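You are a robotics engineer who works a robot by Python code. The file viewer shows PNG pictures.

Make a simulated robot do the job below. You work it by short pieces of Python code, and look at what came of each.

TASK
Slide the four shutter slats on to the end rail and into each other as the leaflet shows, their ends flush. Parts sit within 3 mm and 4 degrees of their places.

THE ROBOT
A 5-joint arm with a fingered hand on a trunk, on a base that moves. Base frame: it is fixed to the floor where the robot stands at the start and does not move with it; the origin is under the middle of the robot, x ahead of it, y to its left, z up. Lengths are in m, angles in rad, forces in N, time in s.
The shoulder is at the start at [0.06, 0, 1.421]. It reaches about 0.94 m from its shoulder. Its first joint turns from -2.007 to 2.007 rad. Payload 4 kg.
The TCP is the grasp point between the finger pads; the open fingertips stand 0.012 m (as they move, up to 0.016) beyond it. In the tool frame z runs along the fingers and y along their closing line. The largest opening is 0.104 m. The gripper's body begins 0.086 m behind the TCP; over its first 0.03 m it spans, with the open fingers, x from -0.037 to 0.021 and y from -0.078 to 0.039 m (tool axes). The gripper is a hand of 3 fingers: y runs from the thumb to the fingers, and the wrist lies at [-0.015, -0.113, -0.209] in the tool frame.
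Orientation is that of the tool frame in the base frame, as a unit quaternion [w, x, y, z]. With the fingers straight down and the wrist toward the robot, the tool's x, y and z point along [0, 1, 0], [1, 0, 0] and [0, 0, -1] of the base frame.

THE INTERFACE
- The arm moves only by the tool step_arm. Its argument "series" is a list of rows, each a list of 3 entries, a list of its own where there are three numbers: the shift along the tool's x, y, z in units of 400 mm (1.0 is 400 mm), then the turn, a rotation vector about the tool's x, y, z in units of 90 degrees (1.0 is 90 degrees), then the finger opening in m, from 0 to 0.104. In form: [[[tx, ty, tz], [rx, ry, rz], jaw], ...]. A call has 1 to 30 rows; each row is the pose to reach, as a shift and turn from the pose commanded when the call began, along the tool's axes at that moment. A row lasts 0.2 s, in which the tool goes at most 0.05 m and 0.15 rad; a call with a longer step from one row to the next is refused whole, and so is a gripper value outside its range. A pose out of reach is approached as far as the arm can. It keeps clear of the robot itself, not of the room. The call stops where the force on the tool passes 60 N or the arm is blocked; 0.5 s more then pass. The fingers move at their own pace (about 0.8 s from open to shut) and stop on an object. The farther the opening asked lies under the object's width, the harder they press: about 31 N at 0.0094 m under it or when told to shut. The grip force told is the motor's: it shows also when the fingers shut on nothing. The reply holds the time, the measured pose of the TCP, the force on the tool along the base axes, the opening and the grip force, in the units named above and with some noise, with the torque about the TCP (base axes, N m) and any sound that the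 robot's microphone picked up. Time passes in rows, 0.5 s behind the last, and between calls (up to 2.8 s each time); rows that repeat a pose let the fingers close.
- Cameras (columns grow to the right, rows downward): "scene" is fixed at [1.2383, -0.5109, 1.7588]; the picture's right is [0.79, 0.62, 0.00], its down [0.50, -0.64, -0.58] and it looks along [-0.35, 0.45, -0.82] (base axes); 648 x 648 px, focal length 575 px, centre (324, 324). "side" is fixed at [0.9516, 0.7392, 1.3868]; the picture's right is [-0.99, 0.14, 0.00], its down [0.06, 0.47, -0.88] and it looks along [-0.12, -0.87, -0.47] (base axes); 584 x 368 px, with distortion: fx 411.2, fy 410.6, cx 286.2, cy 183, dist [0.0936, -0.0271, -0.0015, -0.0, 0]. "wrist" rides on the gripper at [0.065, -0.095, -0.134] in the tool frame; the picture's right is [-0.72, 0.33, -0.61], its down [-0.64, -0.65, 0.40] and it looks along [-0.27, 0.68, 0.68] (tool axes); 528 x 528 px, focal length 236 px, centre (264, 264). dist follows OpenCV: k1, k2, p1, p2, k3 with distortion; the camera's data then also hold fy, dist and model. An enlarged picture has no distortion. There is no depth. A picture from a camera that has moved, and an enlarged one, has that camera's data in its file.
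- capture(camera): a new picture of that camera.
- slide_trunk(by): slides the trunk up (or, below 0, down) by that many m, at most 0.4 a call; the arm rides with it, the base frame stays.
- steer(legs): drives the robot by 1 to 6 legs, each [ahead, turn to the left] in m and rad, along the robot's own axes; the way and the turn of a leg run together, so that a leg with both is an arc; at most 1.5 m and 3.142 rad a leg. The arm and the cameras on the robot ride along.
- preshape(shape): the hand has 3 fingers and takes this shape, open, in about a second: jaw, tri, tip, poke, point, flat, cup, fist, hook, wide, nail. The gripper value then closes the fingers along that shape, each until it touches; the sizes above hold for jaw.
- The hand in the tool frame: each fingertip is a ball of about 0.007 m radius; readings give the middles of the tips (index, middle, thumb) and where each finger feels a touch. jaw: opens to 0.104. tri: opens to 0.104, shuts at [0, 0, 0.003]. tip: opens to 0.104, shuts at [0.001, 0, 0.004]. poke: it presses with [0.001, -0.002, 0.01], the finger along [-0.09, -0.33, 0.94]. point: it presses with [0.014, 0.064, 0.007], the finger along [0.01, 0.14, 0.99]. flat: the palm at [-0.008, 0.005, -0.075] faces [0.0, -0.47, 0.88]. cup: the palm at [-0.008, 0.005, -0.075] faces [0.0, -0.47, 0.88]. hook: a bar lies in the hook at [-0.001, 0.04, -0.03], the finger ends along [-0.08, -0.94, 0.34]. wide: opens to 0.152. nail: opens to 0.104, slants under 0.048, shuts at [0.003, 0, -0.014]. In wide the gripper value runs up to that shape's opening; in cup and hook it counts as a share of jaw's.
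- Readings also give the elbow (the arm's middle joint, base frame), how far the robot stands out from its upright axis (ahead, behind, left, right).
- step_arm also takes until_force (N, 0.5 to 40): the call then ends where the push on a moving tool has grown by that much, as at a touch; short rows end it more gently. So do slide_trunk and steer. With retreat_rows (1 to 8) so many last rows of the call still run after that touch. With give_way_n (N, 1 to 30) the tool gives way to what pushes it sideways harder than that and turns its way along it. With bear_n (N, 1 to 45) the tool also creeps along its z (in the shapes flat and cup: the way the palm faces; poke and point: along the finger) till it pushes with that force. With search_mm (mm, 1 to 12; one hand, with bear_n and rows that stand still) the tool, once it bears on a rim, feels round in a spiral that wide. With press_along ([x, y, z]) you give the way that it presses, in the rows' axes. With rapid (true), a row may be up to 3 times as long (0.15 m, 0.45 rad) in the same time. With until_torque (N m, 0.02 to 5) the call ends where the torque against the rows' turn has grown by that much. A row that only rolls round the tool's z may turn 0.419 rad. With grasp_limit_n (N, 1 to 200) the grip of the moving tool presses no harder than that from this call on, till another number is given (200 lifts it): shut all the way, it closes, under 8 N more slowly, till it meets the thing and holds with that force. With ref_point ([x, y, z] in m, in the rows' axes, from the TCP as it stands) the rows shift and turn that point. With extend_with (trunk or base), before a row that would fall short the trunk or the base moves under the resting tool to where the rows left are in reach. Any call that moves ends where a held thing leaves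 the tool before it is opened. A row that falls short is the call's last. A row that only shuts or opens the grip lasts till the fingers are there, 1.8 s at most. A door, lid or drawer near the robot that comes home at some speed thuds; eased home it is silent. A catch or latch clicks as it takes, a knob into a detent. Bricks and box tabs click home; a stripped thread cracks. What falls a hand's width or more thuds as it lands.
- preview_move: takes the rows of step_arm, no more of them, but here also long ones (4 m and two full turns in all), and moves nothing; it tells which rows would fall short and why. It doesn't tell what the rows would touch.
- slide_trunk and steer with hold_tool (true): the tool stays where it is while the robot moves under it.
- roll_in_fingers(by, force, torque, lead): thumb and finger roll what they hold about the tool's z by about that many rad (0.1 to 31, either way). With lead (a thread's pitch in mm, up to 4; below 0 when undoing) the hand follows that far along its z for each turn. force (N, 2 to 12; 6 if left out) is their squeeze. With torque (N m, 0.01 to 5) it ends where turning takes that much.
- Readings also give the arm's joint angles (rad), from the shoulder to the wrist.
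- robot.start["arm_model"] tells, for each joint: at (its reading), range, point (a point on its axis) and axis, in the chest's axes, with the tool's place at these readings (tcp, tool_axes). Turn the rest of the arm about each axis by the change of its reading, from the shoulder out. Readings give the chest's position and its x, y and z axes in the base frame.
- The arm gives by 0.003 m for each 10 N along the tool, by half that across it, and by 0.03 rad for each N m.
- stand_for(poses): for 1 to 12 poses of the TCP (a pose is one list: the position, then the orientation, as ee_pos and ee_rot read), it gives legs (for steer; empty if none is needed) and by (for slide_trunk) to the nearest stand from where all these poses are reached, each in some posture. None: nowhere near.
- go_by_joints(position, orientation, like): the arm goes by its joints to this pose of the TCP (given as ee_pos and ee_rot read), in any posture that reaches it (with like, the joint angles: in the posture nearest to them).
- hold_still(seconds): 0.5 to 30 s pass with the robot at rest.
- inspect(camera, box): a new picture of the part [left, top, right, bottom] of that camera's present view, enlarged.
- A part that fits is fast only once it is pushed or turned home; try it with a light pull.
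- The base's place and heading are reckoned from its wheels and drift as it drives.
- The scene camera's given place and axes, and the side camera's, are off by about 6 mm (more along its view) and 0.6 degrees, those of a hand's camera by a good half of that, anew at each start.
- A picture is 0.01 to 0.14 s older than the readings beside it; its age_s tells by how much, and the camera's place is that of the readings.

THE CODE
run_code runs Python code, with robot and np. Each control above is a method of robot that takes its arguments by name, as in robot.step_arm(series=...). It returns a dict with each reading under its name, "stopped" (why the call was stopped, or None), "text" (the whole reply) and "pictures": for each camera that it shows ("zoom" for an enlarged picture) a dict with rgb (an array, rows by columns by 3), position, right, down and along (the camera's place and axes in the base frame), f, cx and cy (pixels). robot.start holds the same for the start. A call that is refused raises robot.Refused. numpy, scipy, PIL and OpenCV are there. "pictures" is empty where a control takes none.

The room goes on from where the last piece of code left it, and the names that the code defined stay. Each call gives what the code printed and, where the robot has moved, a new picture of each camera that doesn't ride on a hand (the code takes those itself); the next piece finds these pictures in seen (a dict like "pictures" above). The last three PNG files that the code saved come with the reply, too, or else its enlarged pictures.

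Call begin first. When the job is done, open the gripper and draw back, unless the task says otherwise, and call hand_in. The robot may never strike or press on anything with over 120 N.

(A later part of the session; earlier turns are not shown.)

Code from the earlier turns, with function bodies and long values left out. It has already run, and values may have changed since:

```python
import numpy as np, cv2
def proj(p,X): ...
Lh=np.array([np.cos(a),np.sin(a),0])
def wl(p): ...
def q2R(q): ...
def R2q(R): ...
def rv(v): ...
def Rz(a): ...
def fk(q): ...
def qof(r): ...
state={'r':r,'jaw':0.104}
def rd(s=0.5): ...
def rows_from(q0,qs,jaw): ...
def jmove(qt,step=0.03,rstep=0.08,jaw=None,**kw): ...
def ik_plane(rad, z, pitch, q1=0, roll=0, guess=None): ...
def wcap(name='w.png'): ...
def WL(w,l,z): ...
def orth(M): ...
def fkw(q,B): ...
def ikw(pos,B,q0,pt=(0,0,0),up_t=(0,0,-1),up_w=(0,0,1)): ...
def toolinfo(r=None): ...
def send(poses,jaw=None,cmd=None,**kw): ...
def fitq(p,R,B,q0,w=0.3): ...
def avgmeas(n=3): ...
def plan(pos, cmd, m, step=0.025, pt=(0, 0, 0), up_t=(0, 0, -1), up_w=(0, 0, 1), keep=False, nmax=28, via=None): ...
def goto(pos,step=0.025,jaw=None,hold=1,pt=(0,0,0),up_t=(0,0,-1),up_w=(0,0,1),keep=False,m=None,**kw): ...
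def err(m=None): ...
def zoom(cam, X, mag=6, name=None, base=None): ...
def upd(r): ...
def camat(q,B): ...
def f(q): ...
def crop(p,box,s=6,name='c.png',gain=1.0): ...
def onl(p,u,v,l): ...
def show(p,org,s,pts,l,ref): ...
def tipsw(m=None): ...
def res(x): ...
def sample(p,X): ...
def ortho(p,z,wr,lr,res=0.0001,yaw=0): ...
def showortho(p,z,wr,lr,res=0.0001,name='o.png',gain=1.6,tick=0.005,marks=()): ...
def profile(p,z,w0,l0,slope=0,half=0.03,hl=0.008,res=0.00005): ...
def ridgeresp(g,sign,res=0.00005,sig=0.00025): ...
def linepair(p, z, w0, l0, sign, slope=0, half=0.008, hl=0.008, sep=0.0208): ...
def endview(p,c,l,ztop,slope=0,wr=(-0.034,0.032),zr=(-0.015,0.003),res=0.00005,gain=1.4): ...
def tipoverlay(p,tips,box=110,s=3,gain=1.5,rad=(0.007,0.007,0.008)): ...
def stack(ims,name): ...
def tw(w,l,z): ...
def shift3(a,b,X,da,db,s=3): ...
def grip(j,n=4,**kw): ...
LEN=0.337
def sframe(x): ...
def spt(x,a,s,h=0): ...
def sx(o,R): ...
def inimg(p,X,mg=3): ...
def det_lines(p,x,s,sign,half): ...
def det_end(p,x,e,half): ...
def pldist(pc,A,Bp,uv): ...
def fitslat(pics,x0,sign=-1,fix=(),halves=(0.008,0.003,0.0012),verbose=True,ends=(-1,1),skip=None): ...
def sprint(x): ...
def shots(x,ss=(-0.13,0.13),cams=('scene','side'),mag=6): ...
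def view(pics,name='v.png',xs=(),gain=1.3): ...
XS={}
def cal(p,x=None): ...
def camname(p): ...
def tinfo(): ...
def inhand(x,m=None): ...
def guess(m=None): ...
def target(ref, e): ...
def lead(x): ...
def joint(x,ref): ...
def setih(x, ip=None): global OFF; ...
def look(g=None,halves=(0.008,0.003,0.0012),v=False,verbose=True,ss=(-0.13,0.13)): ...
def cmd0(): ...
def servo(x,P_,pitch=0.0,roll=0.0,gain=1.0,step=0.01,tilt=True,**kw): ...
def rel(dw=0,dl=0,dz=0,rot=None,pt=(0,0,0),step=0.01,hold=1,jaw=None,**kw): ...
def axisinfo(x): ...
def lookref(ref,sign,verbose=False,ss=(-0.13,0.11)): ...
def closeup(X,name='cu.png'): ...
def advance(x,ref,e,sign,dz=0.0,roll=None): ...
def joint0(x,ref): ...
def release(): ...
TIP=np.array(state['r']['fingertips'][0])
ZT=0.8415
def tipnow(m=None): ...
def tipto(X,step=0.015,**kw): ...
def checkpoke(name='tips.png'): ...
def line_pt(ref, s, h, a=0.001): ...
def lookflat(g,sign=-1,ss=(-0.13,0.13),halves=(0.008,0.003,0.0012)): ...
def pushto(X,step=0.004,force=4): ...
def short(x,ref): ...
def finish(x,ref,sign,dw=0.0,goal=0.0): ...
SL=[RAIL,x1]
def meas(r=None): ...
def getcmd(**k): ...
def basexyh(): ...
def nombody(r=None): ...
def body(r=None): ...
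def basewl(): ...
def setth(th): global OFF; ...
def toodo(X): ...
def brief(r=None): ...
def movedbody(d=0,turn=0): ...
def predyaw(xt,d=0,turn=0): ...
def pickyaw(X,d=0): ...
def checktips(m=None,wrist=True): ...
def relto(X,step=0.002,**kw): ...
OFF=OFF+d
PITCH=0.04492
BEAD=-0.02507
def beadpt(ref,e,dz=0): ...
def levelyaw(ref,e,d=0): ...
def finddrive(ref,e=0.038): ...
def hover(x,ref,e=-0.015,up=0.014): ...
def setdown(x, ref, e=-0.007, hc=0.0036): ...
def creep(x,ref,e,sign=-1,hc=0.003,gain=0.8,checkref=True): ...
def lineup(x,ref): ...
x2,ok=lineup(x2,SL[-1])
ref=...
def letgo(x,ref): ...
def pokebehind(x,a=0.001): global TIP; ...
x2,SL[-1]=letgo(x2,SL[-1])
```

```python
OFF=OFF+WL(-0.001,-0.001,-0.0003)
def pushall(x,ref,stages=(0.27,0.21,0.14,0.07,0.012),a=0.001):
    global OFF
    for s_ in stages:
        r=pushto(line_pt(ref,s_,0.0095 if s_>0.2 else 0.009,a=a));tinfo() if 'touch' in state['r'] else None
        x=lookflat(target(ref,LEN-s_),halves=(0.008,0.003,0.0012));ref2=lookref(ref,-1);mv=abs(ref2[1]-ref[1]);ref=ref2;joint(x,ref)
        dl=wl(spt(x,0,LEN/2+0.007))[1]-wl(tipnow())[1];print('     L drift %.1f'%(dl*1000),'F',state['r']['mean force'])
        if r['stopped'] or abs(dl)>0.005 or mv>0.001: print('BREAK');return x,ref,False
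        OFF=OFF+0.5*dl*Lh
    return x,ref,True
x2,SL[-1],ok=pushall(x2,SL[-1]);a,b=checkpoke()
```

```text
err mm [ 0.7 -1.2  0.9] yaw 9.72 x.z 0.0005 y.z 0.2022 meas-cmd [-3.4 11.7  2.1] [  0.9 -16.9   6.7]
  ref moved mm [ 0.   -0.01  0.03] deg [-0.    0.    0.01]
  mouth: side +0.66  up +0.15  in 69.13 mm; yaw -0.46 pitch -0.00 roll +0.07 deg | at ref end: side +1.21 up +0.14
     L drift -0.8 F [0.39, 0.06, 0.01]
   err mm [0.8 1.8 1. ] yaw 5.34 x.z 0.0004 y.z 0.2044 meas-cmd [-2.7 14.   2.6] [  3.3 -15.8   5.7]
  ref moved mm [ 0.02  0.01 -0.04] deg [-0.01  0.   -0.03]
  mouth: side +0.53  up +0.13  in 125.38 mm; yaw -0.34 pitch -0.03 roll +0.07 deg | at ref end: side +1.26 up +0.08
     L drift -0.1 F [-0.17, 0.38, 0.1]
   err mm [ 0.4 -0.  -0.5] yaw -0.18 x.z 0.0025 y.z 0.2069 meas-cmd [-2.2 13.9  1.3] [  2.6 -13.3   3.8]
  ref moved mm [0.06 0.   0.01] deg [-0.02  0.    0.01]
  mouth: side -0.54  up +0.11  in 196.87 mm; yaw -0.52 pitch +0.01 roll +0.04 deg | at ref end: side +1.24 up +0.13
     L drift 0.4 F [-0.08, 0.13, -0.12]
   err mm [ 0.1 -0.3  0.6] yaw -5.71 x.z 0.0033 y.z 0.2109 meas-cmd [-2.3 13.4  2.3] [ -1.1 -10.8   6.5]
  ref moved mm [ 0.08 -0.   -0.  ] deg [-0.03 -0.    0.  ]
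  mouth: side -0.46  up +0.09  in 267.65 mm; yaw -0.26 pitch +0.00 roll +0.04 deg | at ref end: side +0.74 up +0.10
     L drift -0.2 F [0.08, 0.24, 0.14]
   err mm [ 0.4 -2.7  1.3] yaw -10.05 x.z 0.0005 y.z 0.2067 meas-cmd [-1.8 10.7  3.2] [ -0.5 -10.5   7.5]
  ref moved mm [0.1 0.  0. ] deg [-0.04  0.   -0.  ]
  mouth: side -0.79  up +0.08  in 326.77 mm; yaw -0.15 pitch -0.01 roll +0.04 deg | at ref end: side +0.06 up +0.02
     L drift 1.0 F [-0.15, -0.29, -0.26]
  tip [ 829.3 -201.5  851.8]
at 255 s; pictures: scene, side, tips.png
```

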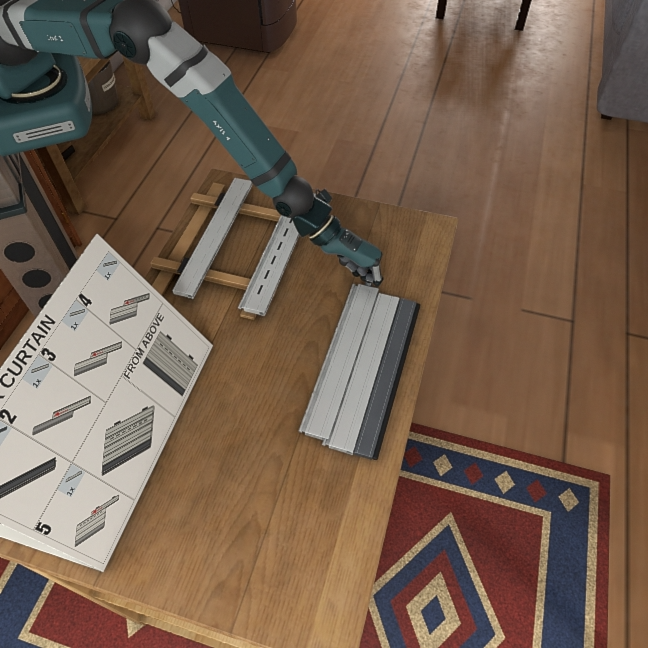

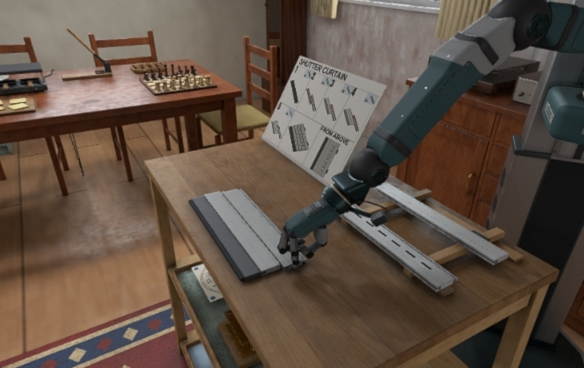

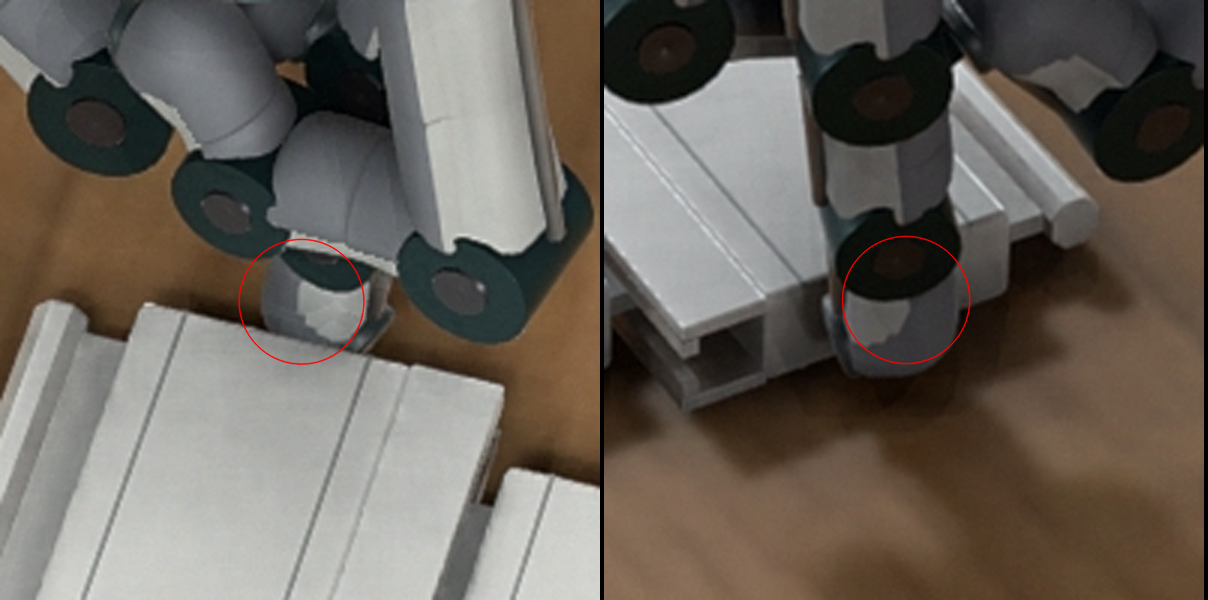

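```python
def finish(x,ref,dw=0.0,goal=-0.3):
    for i in range(9):
        s_=short(x,SL[0])-goal;print('  short of the rail end %.2f'%(s_+goal))
        if s_<0.6: break
        d=s_-3 if s_>5.5 else s_*0.5
        rel(dw if i==0 else 0,-d,0,pt=TIP,step=0.001,until_force=4);rd()
        g=x.copy();g[1]-=d/1000;x=lookflat(g)
    return x
def survey():
    for i in range(len(SL)): SL[i]=lookflat(SL[i],sign=+1 if i==0 else -1,halves=(0.006,0.0012))
    o,R=sframe(SL[0]);print('rail',np.round(SL[0][:3]*1000,2),np.round(np.degrees(SL[0][3:]),2))
    for i in range(1,len(SL)):
        d=R.T@(sframe(SL[i])[0]-o);print('slat',i,'side %+.2f along %+.2f up %+.2f'%((d[0]+i*PITCH)*1000,d[1]*1000,d[2]*1000),np.round(np.degrees(SL[i][3:]-SL[0][3:]),2))
SL[0]=lookflat(SL[0],sign=+1)
x2=finish(x2,SL[-1]);SL.append(x2)
rel(0,8,1,pt=TIP,step=0.003);rel(0,10,70,pt=TIP,step=0.012);rd();survey();view(state['pics'])
```

```text
short of the rail end 9.13
  short of the rail end 2.42
  short of the rail end 1.96
  short of the rail end 0.39
  short of the rail end 0.28
rail [ 917.57 -385.85  853.68] [-0.17  0.03  0.07]
slat 1 side +0.65 along -0.98 up -0.11 [ 0.23 -0.02 -0.04]
slat 2 side +0.16 along +0.31 up -0.11 [ 0.04  0.02 -0.02]
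at 264 s; pictures: scene, side, v.png
```

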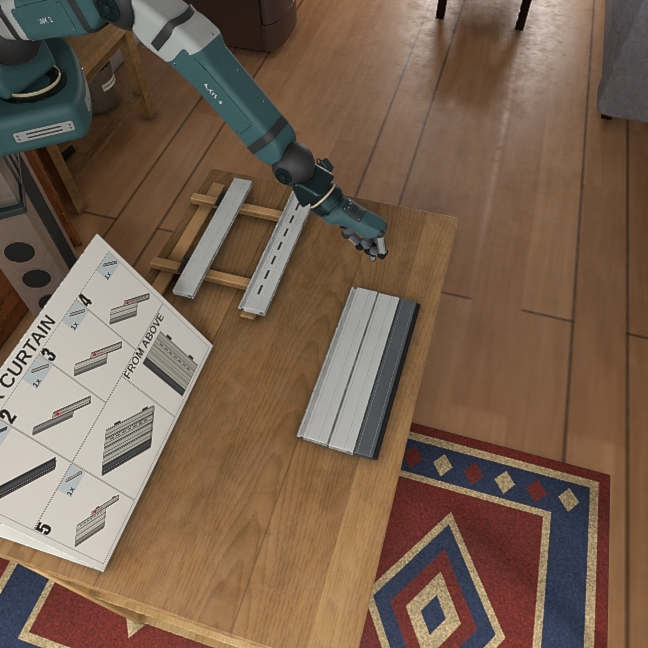

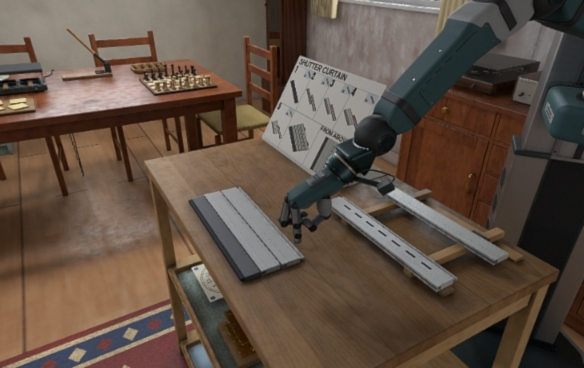

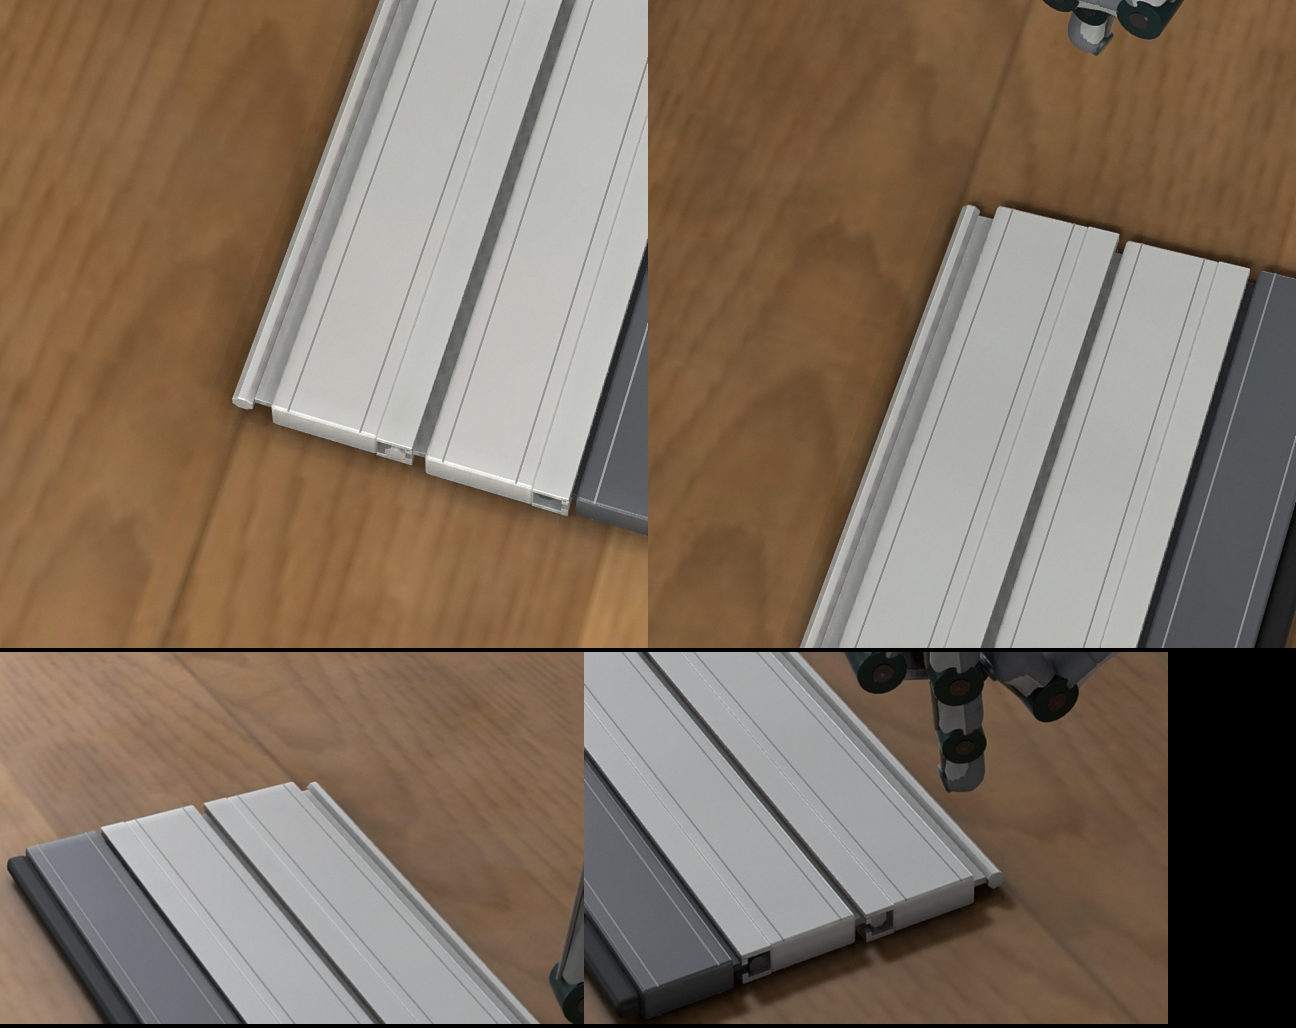

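```python
def backtorack(key,jaw,a0=-0.001,yaw=-1.0):
    goto(tw(0.68,-0.12,0.95),step=0.02);upd(robot.preshape(shape='jaw'));state['jaw']=0.104;grip(jaw,n=5)
    XS[key]=lookflat(XS[key]);X=spt(XS[key],a0,0.0005)
    ds=np.arange(-0.24,-0.05,0.01);ys=[];dd=[]
    for d in ds:
        try: ys.append(pickyaw(X,d)[0]-XS[key][3]);dd.append(d)
        except AssertionError: pass
    d=float(np.interp(-np.radians(yaw),-np.array(ys),dd));print('drive',d)
    upd(robot.steer(legs=[[d,0]]));rd(1);print(basewl())
    goto(X+[0,0,0.04]-OFF,step=0.015);rd();goto(X+[0,0,0.018]-OFF,step=0.006);rd();brief();err();tinfo()
    return X,checktips(wrist=False)
Xp,(a,b)=backtorack('slot',0.060,yaw=-1.5)
```

```text
drive -0.1710982039278049
[-0.0825 -0.2596  0.6758]
t 277.3 stop None tcp [ 632.7 -175.7  893.8] q [0.651 1.031 1.417 0.056 0.021] F [-0.51, -0.05, 0.12] gap 0.0608 0.1
   err mm [-0.9  1.8 -1.2] yaw 0.38 x.z -0.0039 y.z 0.005 meas-cmd [-3.2 12.   1.5] [ -4.3 -12.9   7.9]
  tips [[5.7, 36.8, 4.2], [-10.7, 37.4, 3.3], [0.1, -38.3, 3.5]] touch []
tips [array([ 669.5, -169.8,  889.8]), array([ 670.2, -186.2,  890.8]), array([ 594.4, -175.9,  890.2])]
at 277 s; pictures: scene, side, tips.png
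```

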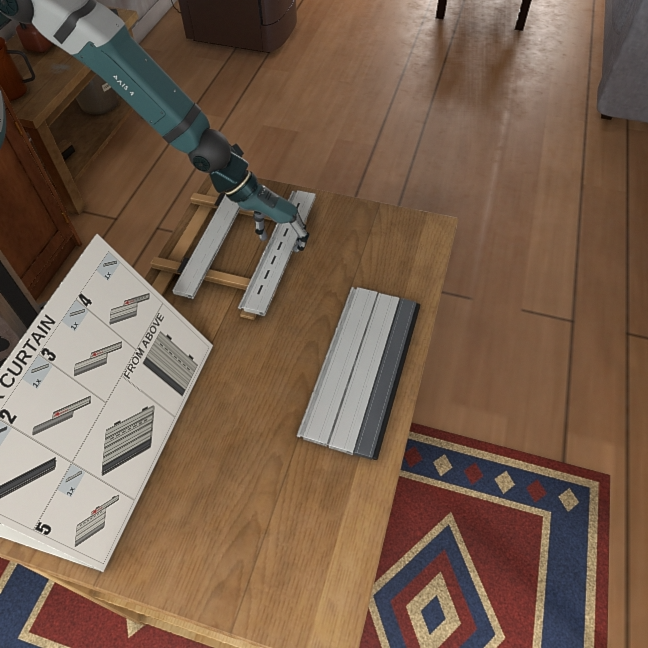

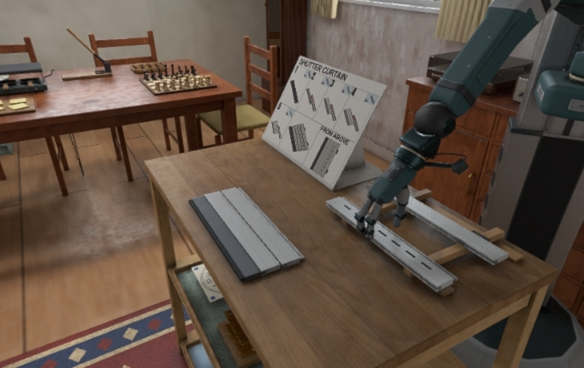

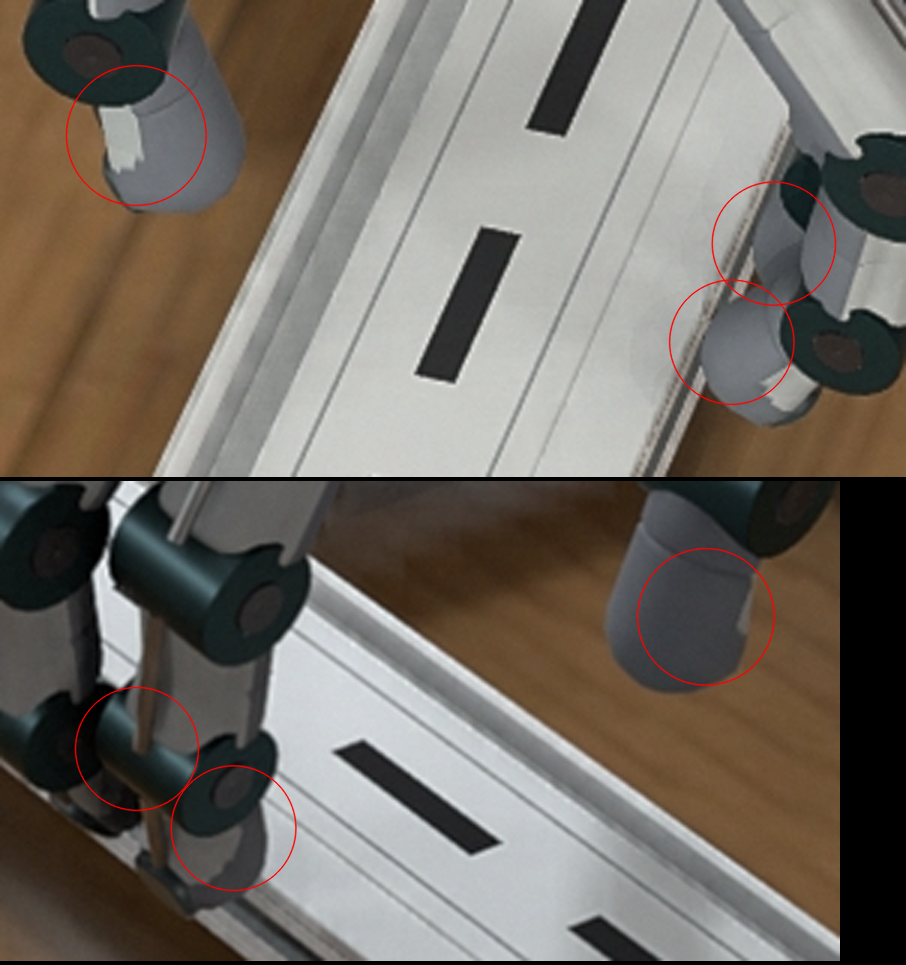

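```python
d=shift3(a,b,(tipsw()+OFF).mean(0),(36,11),(-30,11));OFF=OFF+d
relto(Xp+[0,0,0.012],step=0.002);rd()
relto(Xp+[0,0,0.001],step=0.002,until_force=3);rd();brief();tinfo();a,b=checktips(wrist=False)
```

```text
shift wl mm [ 4.32 -0.15 -0.2 ] [0.08 0.08]
  rel [-3.4 -1.7 -4.6]
  rel [ -0.4  -0.2 -11.8]
t 280.8 stop None tcp [ 635.1 -177.5  877.8] q [0.653 1.061 1.415 0.028 0.019] F [0.11, 0.02, 0.4] gap 0.0608 0.0
  tips [[5.7, 36.8, 4.2], [-10.7, 37.4, 3.3], [0.1, -38.3, 3.5]] touch []
tips [array([ 671.9, -171.6,  873.6]), array([ 672.6, -187.9,  874.6]), array([ 596.8, -177.7,  874.3])]
at 281 s; pictures: scene, side, tips.png
```

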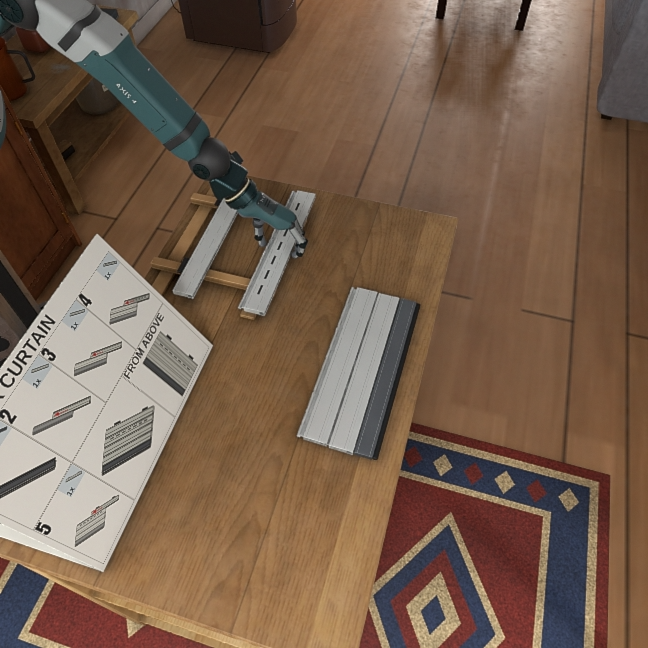

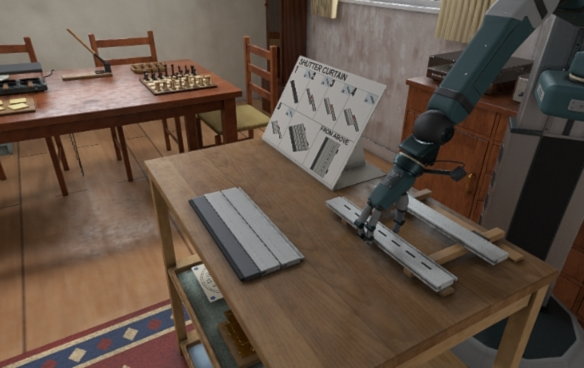

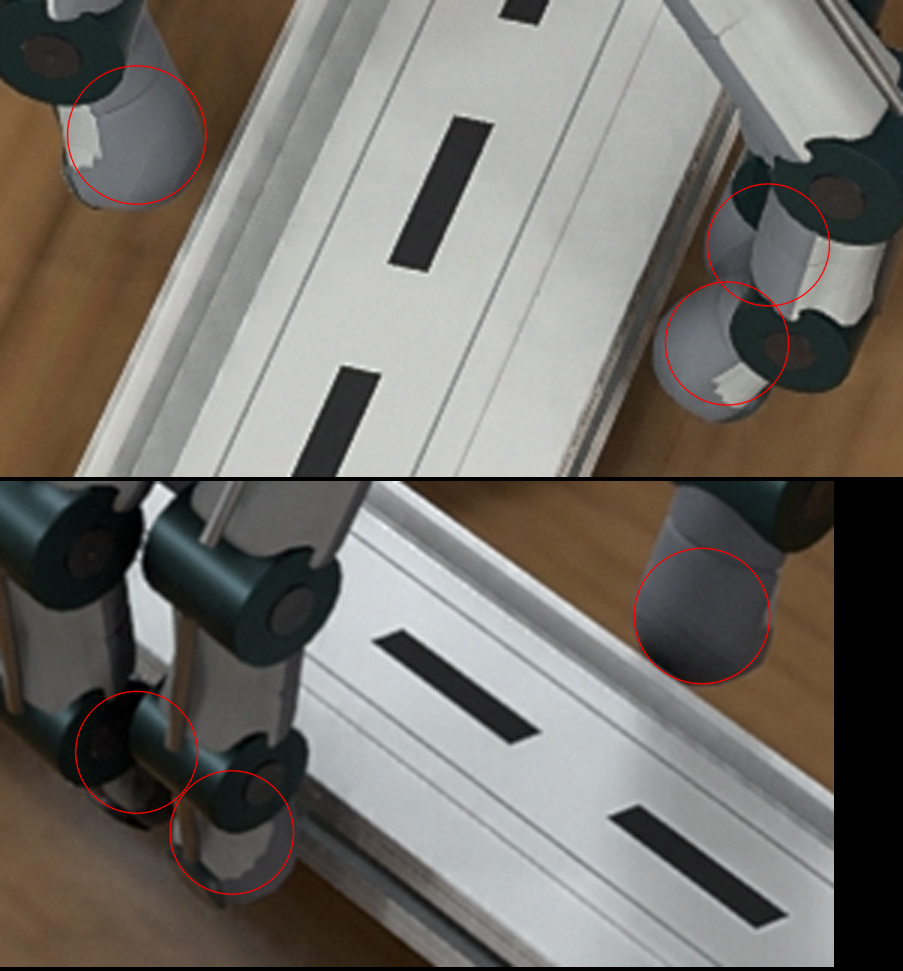

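```python
d=shift3(a,b,(tipsw()+OFF).mean(0),(-6,9),(3,5));OFF=OFF+d
relto(Xp+[0,0,-0.0020],step=0.001,until_force=3);rd();brief()
grip(0.040,n=8,grasp_limit_n=8);rd();brief();tinfo()
x3=lookflat(XS['slot']);sprint(x3);inhand(x3);state['ip']=state['ih'][0].copy()
if abs(x3[5])<np.radians(1.2) and state['r']['finger_gap']>0.0472:
    rel(0,0,50,step=0.006);rd(1.5);brief();tinfo();x3=look();print('drive',finddrive(SL[-1]))
```

```text
shift wl mm [-0.78 -0.36 -1.28] [0.12 0.12]
  rel [-0.8  0.3 -1.5]
t 282.1 stop None tcp [ 632.6 -178.1  874.6] q [0.653 1.063 1.419 0.023 0.019] F [-0.33, -0.1, 0.19] gap 0.0608 0.1
t 285.1 stop None tcp [ 632.6 -178.1  874.6] q [0.653 1.063 1.419 0.023 0.019] F [0.54, 0.03, -0.21] gap 0.0488 8.4
  tips [[5.5, 31.2, 3.5], [-11.5, 31.9, 4.0], [0.2, -33.3, 2.8]] touch [[6.0, 26.1, 4.0], [-10.7, 27.7, 4.3], [0.2, -27.8, 2.7]]
  centre [ 633.51 -177.96  877.14] yaw/pitch/roll deg [1.58 0.01 0.28] | -L end [ 638.16 -346.39  877.12] +L end [628.85  -9.52 877.17]
  in hand [ 0.1  0.9 -2.6] [ 0.14 -0.06  1.04]
t 288.6 stop None tcp [ 632.3 -176.5  923.9] q [0.653 0.955 1.463 0.087 0.019] F [0.24, -0.03, -0.62] gap 0.0488 8.2
  tips [[5.5, 31.2, 3.5], [-11.5, 31.9, 4.0], [0.2, -33.3, 2.8]] touch [[7.0, 26.1, 4.0], [-11.0, 26.1, 4.5], [1.0, -27.6, 2.8]]
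  fit {'scene lines': (42, 0.03), 'scene end-1': (1, 0.25), 'scene end+1': (1, 0.53), 'side lines': (32, 0.04), 'side end-1': (1, 0.23), 'side end+1': (1, 0.67)}
  centre [ 632.94 -177.4   926.14] yaw/pitch/roll deg [1.47 0.38 0.41] | -L end [ 637.26 -345.84  925.03] +L end [628.62  -8.96 927.26]
drive 0.17095881814615668
at 289 s; pictures: scene, side, 1073_zoom.png, 1074_zoom.png, 1075_zoom.png
```

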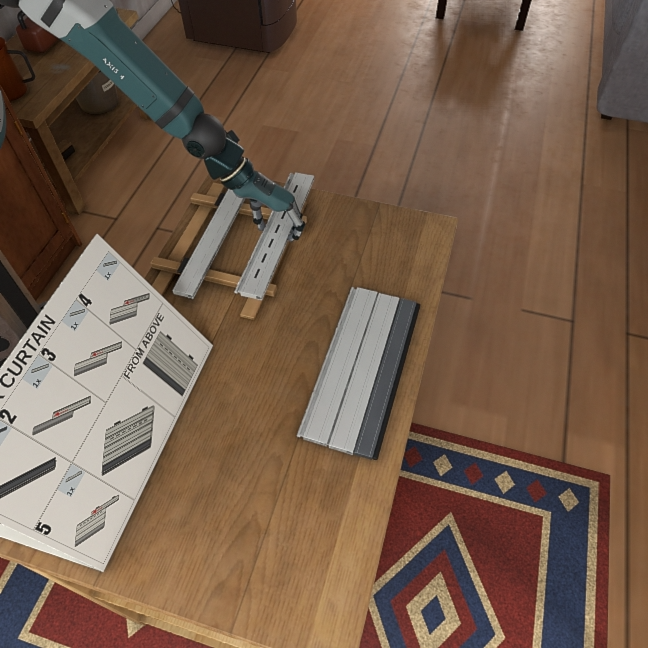

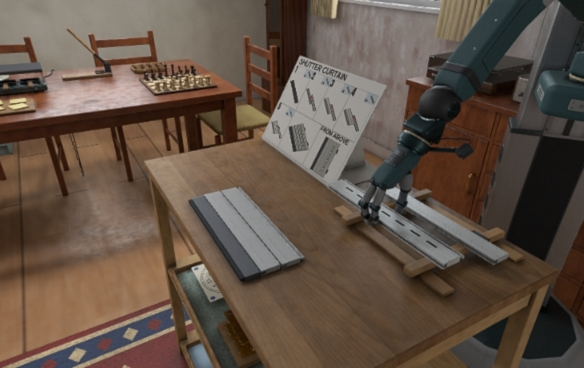

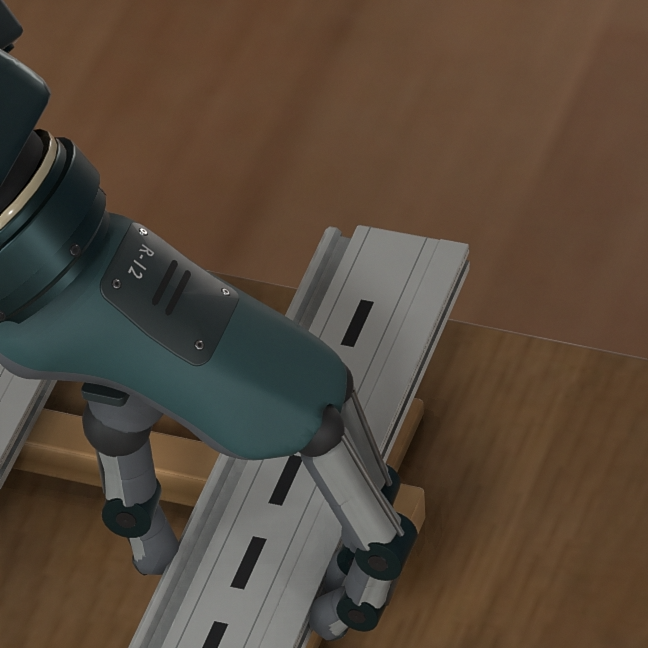

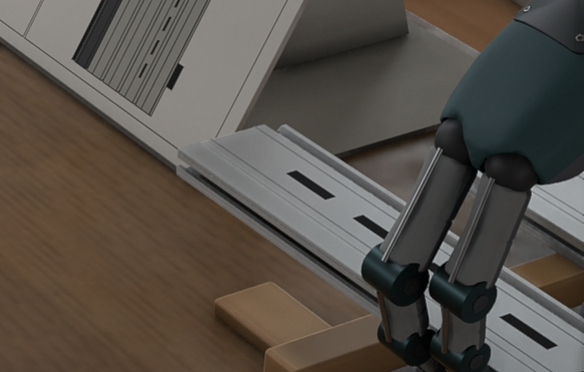

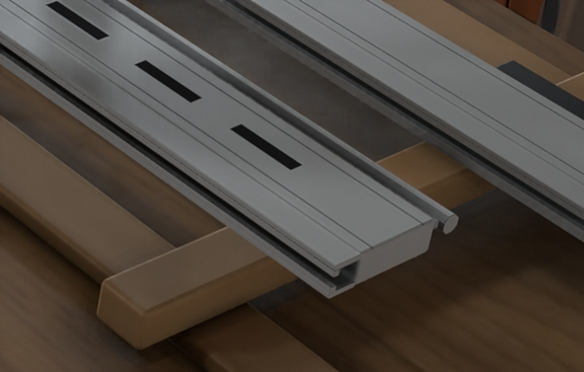

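```python
def driveto(ref,first):
    upd(robot.steer(legs=[[first,0]]));rd(1);print(basewl());tinfo()
    x=look(halves=(0.014,0.004,0.0012));d=finddrive(ref,0.034);print('left',d)
    if abs(d)>0.012:
        assert basewl()[0]+d*np.cos(basewl()[2])<0.085
        upd(robot.steer(legs=[[d,0]]));rd(1);print(basewl());x=look();print('left',finddrive(ref,0.034))
    return x
x3=driveto(SL[-1],0.162)
x3=hover(x3,SL[-1])
```

```text
[ 0.0545 -0.1608  0.6728]
  tips [[5.5, 31.2, 3.5], [-11.5, 31.9, 4.0], [0.2, -33.3, 2.8]] touch [[7.0, 26.9, 3.4], [-10.5, 26.3, 4.2], [0.2, -27.4, 3.0]]
  fit {'scene lines': (44, 0.02), 'scene end-1': (1, 1.98), 'scene end+1': (1, 1.81), 'side lines': (26, 0.02), 'side end-1': (1, 0.0), 'side end+1': (1, 0.19)}
  centre [760.72 -72.03 926.96] yaw/pitch/roll deg [1.29 0.67 0.11] | -L end [ 764.53 -240.48  924.98] +L end [756.91  96.41 928.93]
left 0.007393162914360721
t 296.3 stop None tcp [765.4 -34.5 866.5] q [0.597 1.098 1.372 0.035 0.019] F [-0.1, -0.11, -0.83] gap 0.0487 7.4
  tips [[5.5, 31.2, 3.5], [-11.5, 31.9, 4.0], [0.2, -33.3, 2.8]] touch [[6.3, 26.1, 4.2], [-9.9, 26.2, 3.6], [0.0, -27.8, 2.4]]
  fit {'scene lines': (46, 0.02), 'scene end-1': (1, 0.16), 'scene end+1': (1, 0.17), 'side lines': (26, 0.02), 'side end-1': (1, 0.8)}
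  centre [766.95 -35.52 869.14] yaw/pitch/roll deg [4.63 0.54 0.2 ] | -L end [ 780.55 -203.46  867.55] +L end [753.35 132.43 870.72]
  mouth: side -2.89  up +14.04  in -14.92 mm; yaw +4.76 pitch +0.50 roll +0.15 deg
at 296 s; pictures: scene, side, 1096_zoom.png, 1097_zoom.png, 1098_zoom.png
```

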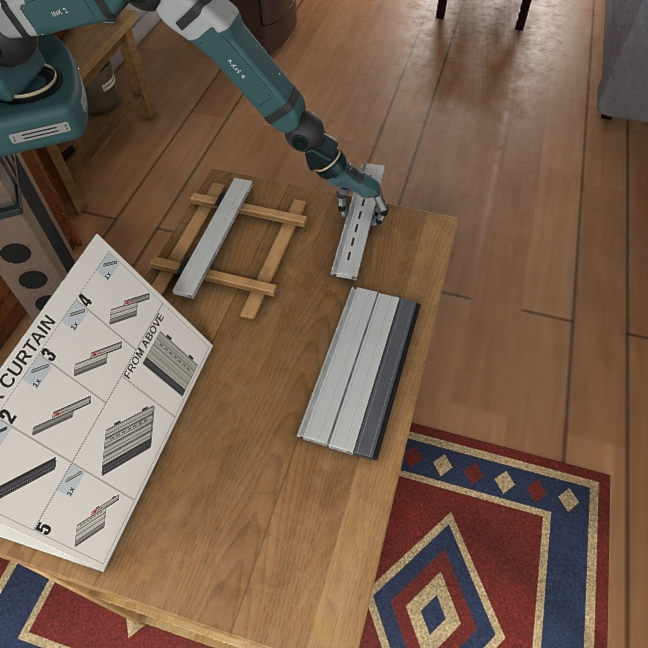

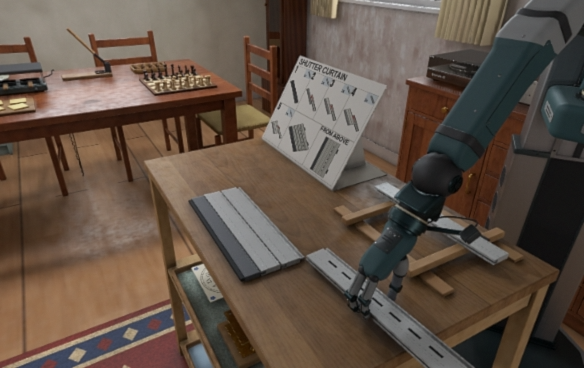

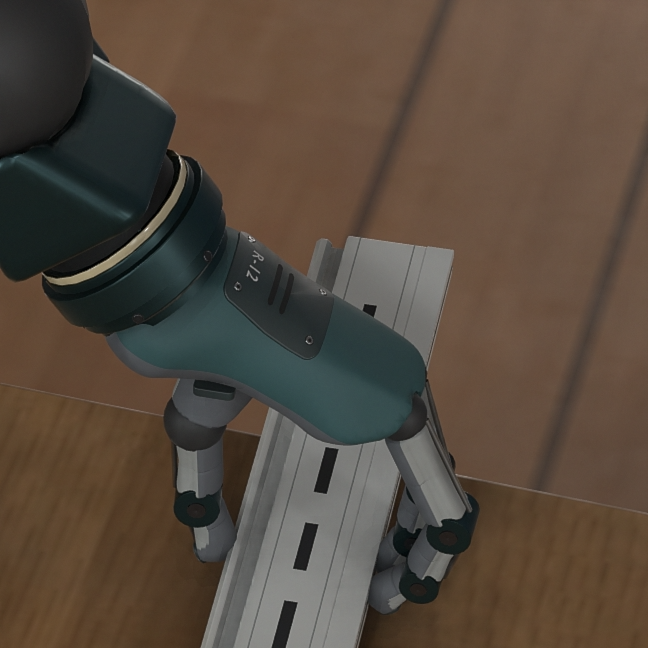

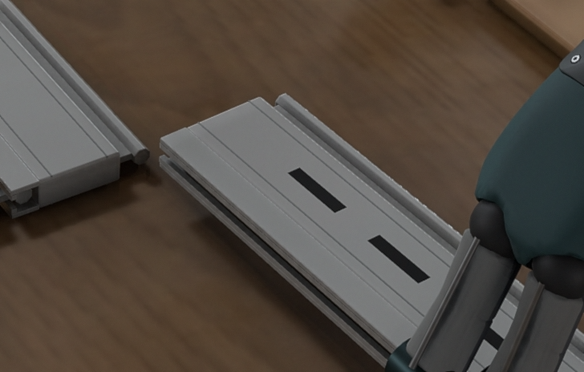

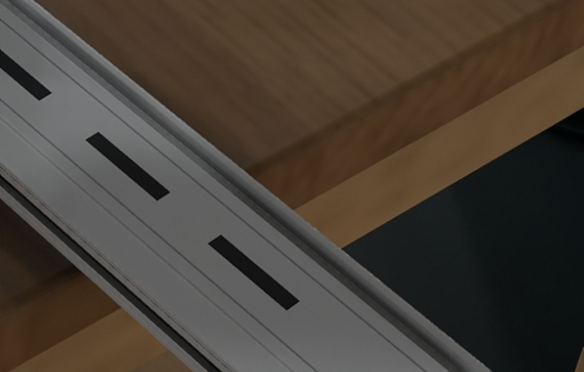

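```python
servo(x3,beadpt(SL[-1],-0.009,0.004),pitch=np.radians(1.5),roll=0,step=0.003);rd(1)
x3=look(verbose=False);joint(x3,SL[-1])
x3=setdown(x3,SL[-1],e=-0.006,hc=0.0038)
def lineup(x,ref,hc=0.0035):
    for i in range(7):
        x,ref,d=creep(x,ref,-0.0025 if i==0 else -0.0015,checkref=False,hc=hc,gain=0.7)
        if abs(d[0])<0.45 and d[2]<0.45 and d[1]<3: return x,True
    return x,False
x3,ok=lineup(x3,SL[-1])
if ok:
    x3,ref,d=creep(x3,SL[-1],0.005,hc=0.0033);closeup(beadpt(ref,0))
```

```text
mouth: side +1.10  up +5.05  in -8.52 mm; yaw +3.10 pitch +0.70 roll +0.26 deg
t 300.4 stop None tcp [775.4 -45.7 856. ] q [0.611 1.143 1.312 0.058 0.051] F [0.26, -0.05, -0.99] gap 0.0487 8.0
  mouth: side -0.74  up +1.31  in -5.60 mm; yaw +2.59 pitch +0.92 roll +0.09 deg
  middle above table 4.19
  tips [[5.5, 31.2, 3.5], [-11.1, 32.1, 3.7], [0.5, -32.5, 3.1]] touch [[6.3, 25.9, 4.4], [-10.6, 27.1, 2.8], [-0.4, -28.3, 2.6]]
  mouth: side -0.37  up +0.48  in -3.18 mm; yaw +2.28 pitch +0.89 roll +0.11 deg
     middle up 3.28 F [0.16, -0.26, -0.97] None
  mouth: side -0.69  up -0.03  in -0.56 mm; yaw +1.77 pitch +0.95 roll -0.09 deg
     middle up 3.00 F [-0.3, -0.55, -0.66] None
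  mouth: side -0.72  up -0.01  in -2.00 mm; yaw +1.80 pitch +1.11 roll -0.08 deg
     middle up 3.49 F [-0.06, 0.05, -0.26] None
  mouth: side +0.16  up -0.00  in -1.69 mm; yaw +1.79 pitch +0.96 roll -0.09 deg
     middle up 3.06 F [0.12, -0.04, -0.41] None
  ref moved mm [-0.01  0.04 -0.04] deg [ 0.   -0.02 -0.  ]
  mouth: side +1.29  up +0.75  in 5.23 mm; yaw +1.41 pitch +0.97 roll -0.06 deg | at ref end: side +1.16 up +0.84
     middle up 3.70 F [-0.27, -0.14, -0.81] None
at 308 s; pictures: scene, side, cu.png
```

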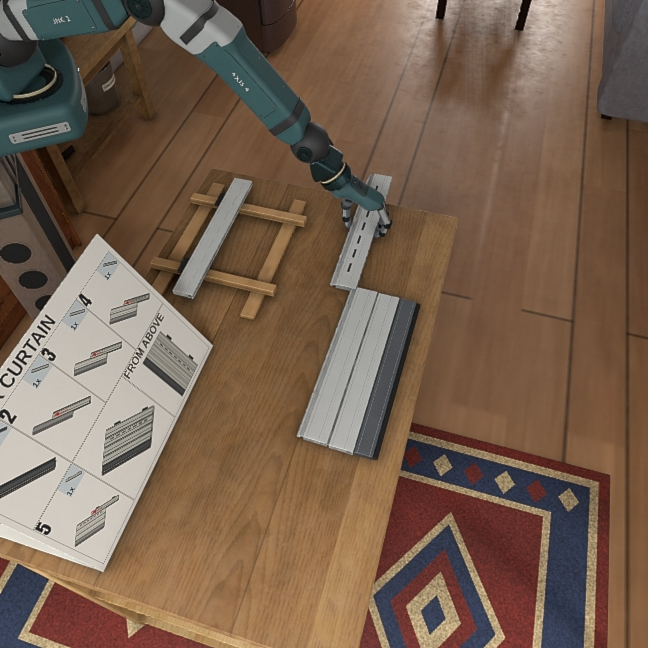

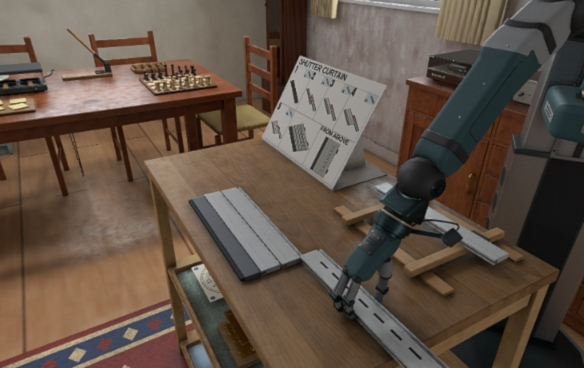

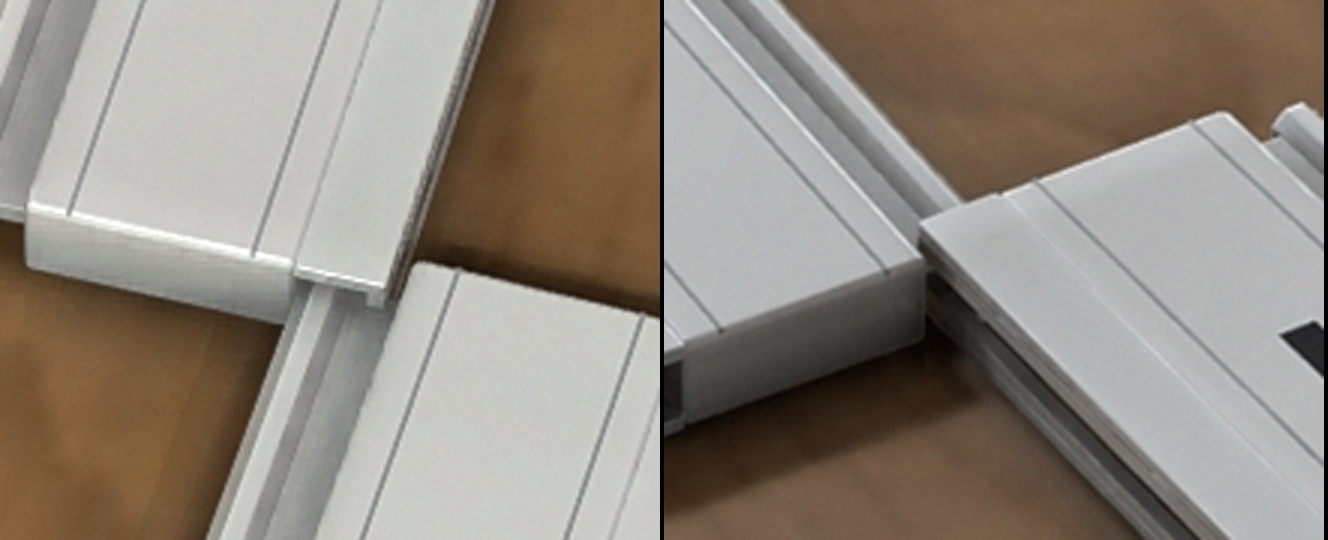

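```python
good=True
for e in (0.012,0.020,0.028):
    x3,ref2,d=creep(x3,ref,e,hc=0.003,gain=0.7)
    mv=np.linalg.norm((ref2-ref)[:2]);ref=ref2
    if mv>0.0012: print('ref moved');good=False;break
SL[-1]=ref;closeup(beadpt(ref,0.015))
if good:
    x3,SL[-1]=letgo(x3,SL[-1]);a,b=pokebehind(x3)
```

```text
ref moved mm [0. 0. 0.] deg [-0.  0.  0.]
  mouth: side +0.70  up +0.65  in 12.24 mm; yaw +0.94 pitch +0.87 roll +0.13 deg | at ref end: side +0.50 up +0.84
     middle up 3.23 F [0.18, 0.04, -1.21] None
  ref moved mm [-0.23 -0.05 -0.  ] deg [ 0.06  0.   -0.01]
  mouth: side -0.70  up +0.53  in 19.82 mm; yaw +0.28 pitch +0.93 roll +0.01 deg | at ref end: side -0.80 up +0.86
     middle up 3.37 F [0.24, -0.1, -0.62] None
  ref moved mm [-0.02  0.   -0.  ] deg [ 0.01 -0.    0.01]
  mouth: side -0.48  up +0.36  in 26.81 mm; yaw -0.40 pitch +1.02 roll -0.23 deg | at ref end: side -0.30 up +0.83
     middle up 3.52 F [-0.17, -0.12, -0.43] None
t 316.3 stop None tcp [782.4 -76.1 854.5] q [0.658 1.162 1.271 0.086 0.049] F [0.17, -0.23, -0.31] gap 0.0664 0.0
  tips [[5.6, 40.1, 4.1], [-11.2, 39.8, 3.4], [-0.5, -39.9, 3.2]] touch []
  ref moved mm [-0.01  0.    0.  ] deg [ 0.    0.   -0.01]
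  mouth: side -0.66  up -0.02  in 26.47 mm; yaw -0.32 pitch +0.03 roll +0.07 deg | at ref end: side -0.51 up -0.00
[0.0023 0.0013 0.0029]
t 329.9 stop None tcp [783.2 110.  854.2] q [ 0.396  1.197  1.292 -0.192  0.021] F [0.0, 0.62, 0.08] gap 0.0001 0.1
   err mm [-1.1 -0.2  0.1] yaw 15.36 x.z -0.0023 y.z 0.2028 meas-cmd [-5.6 13.8  1.4] [  0.8 -11.6  10.1]
  tip [784.4 112.7 851.6]
at 330 s; pictures: scene, side, cu.png, tips.png
```

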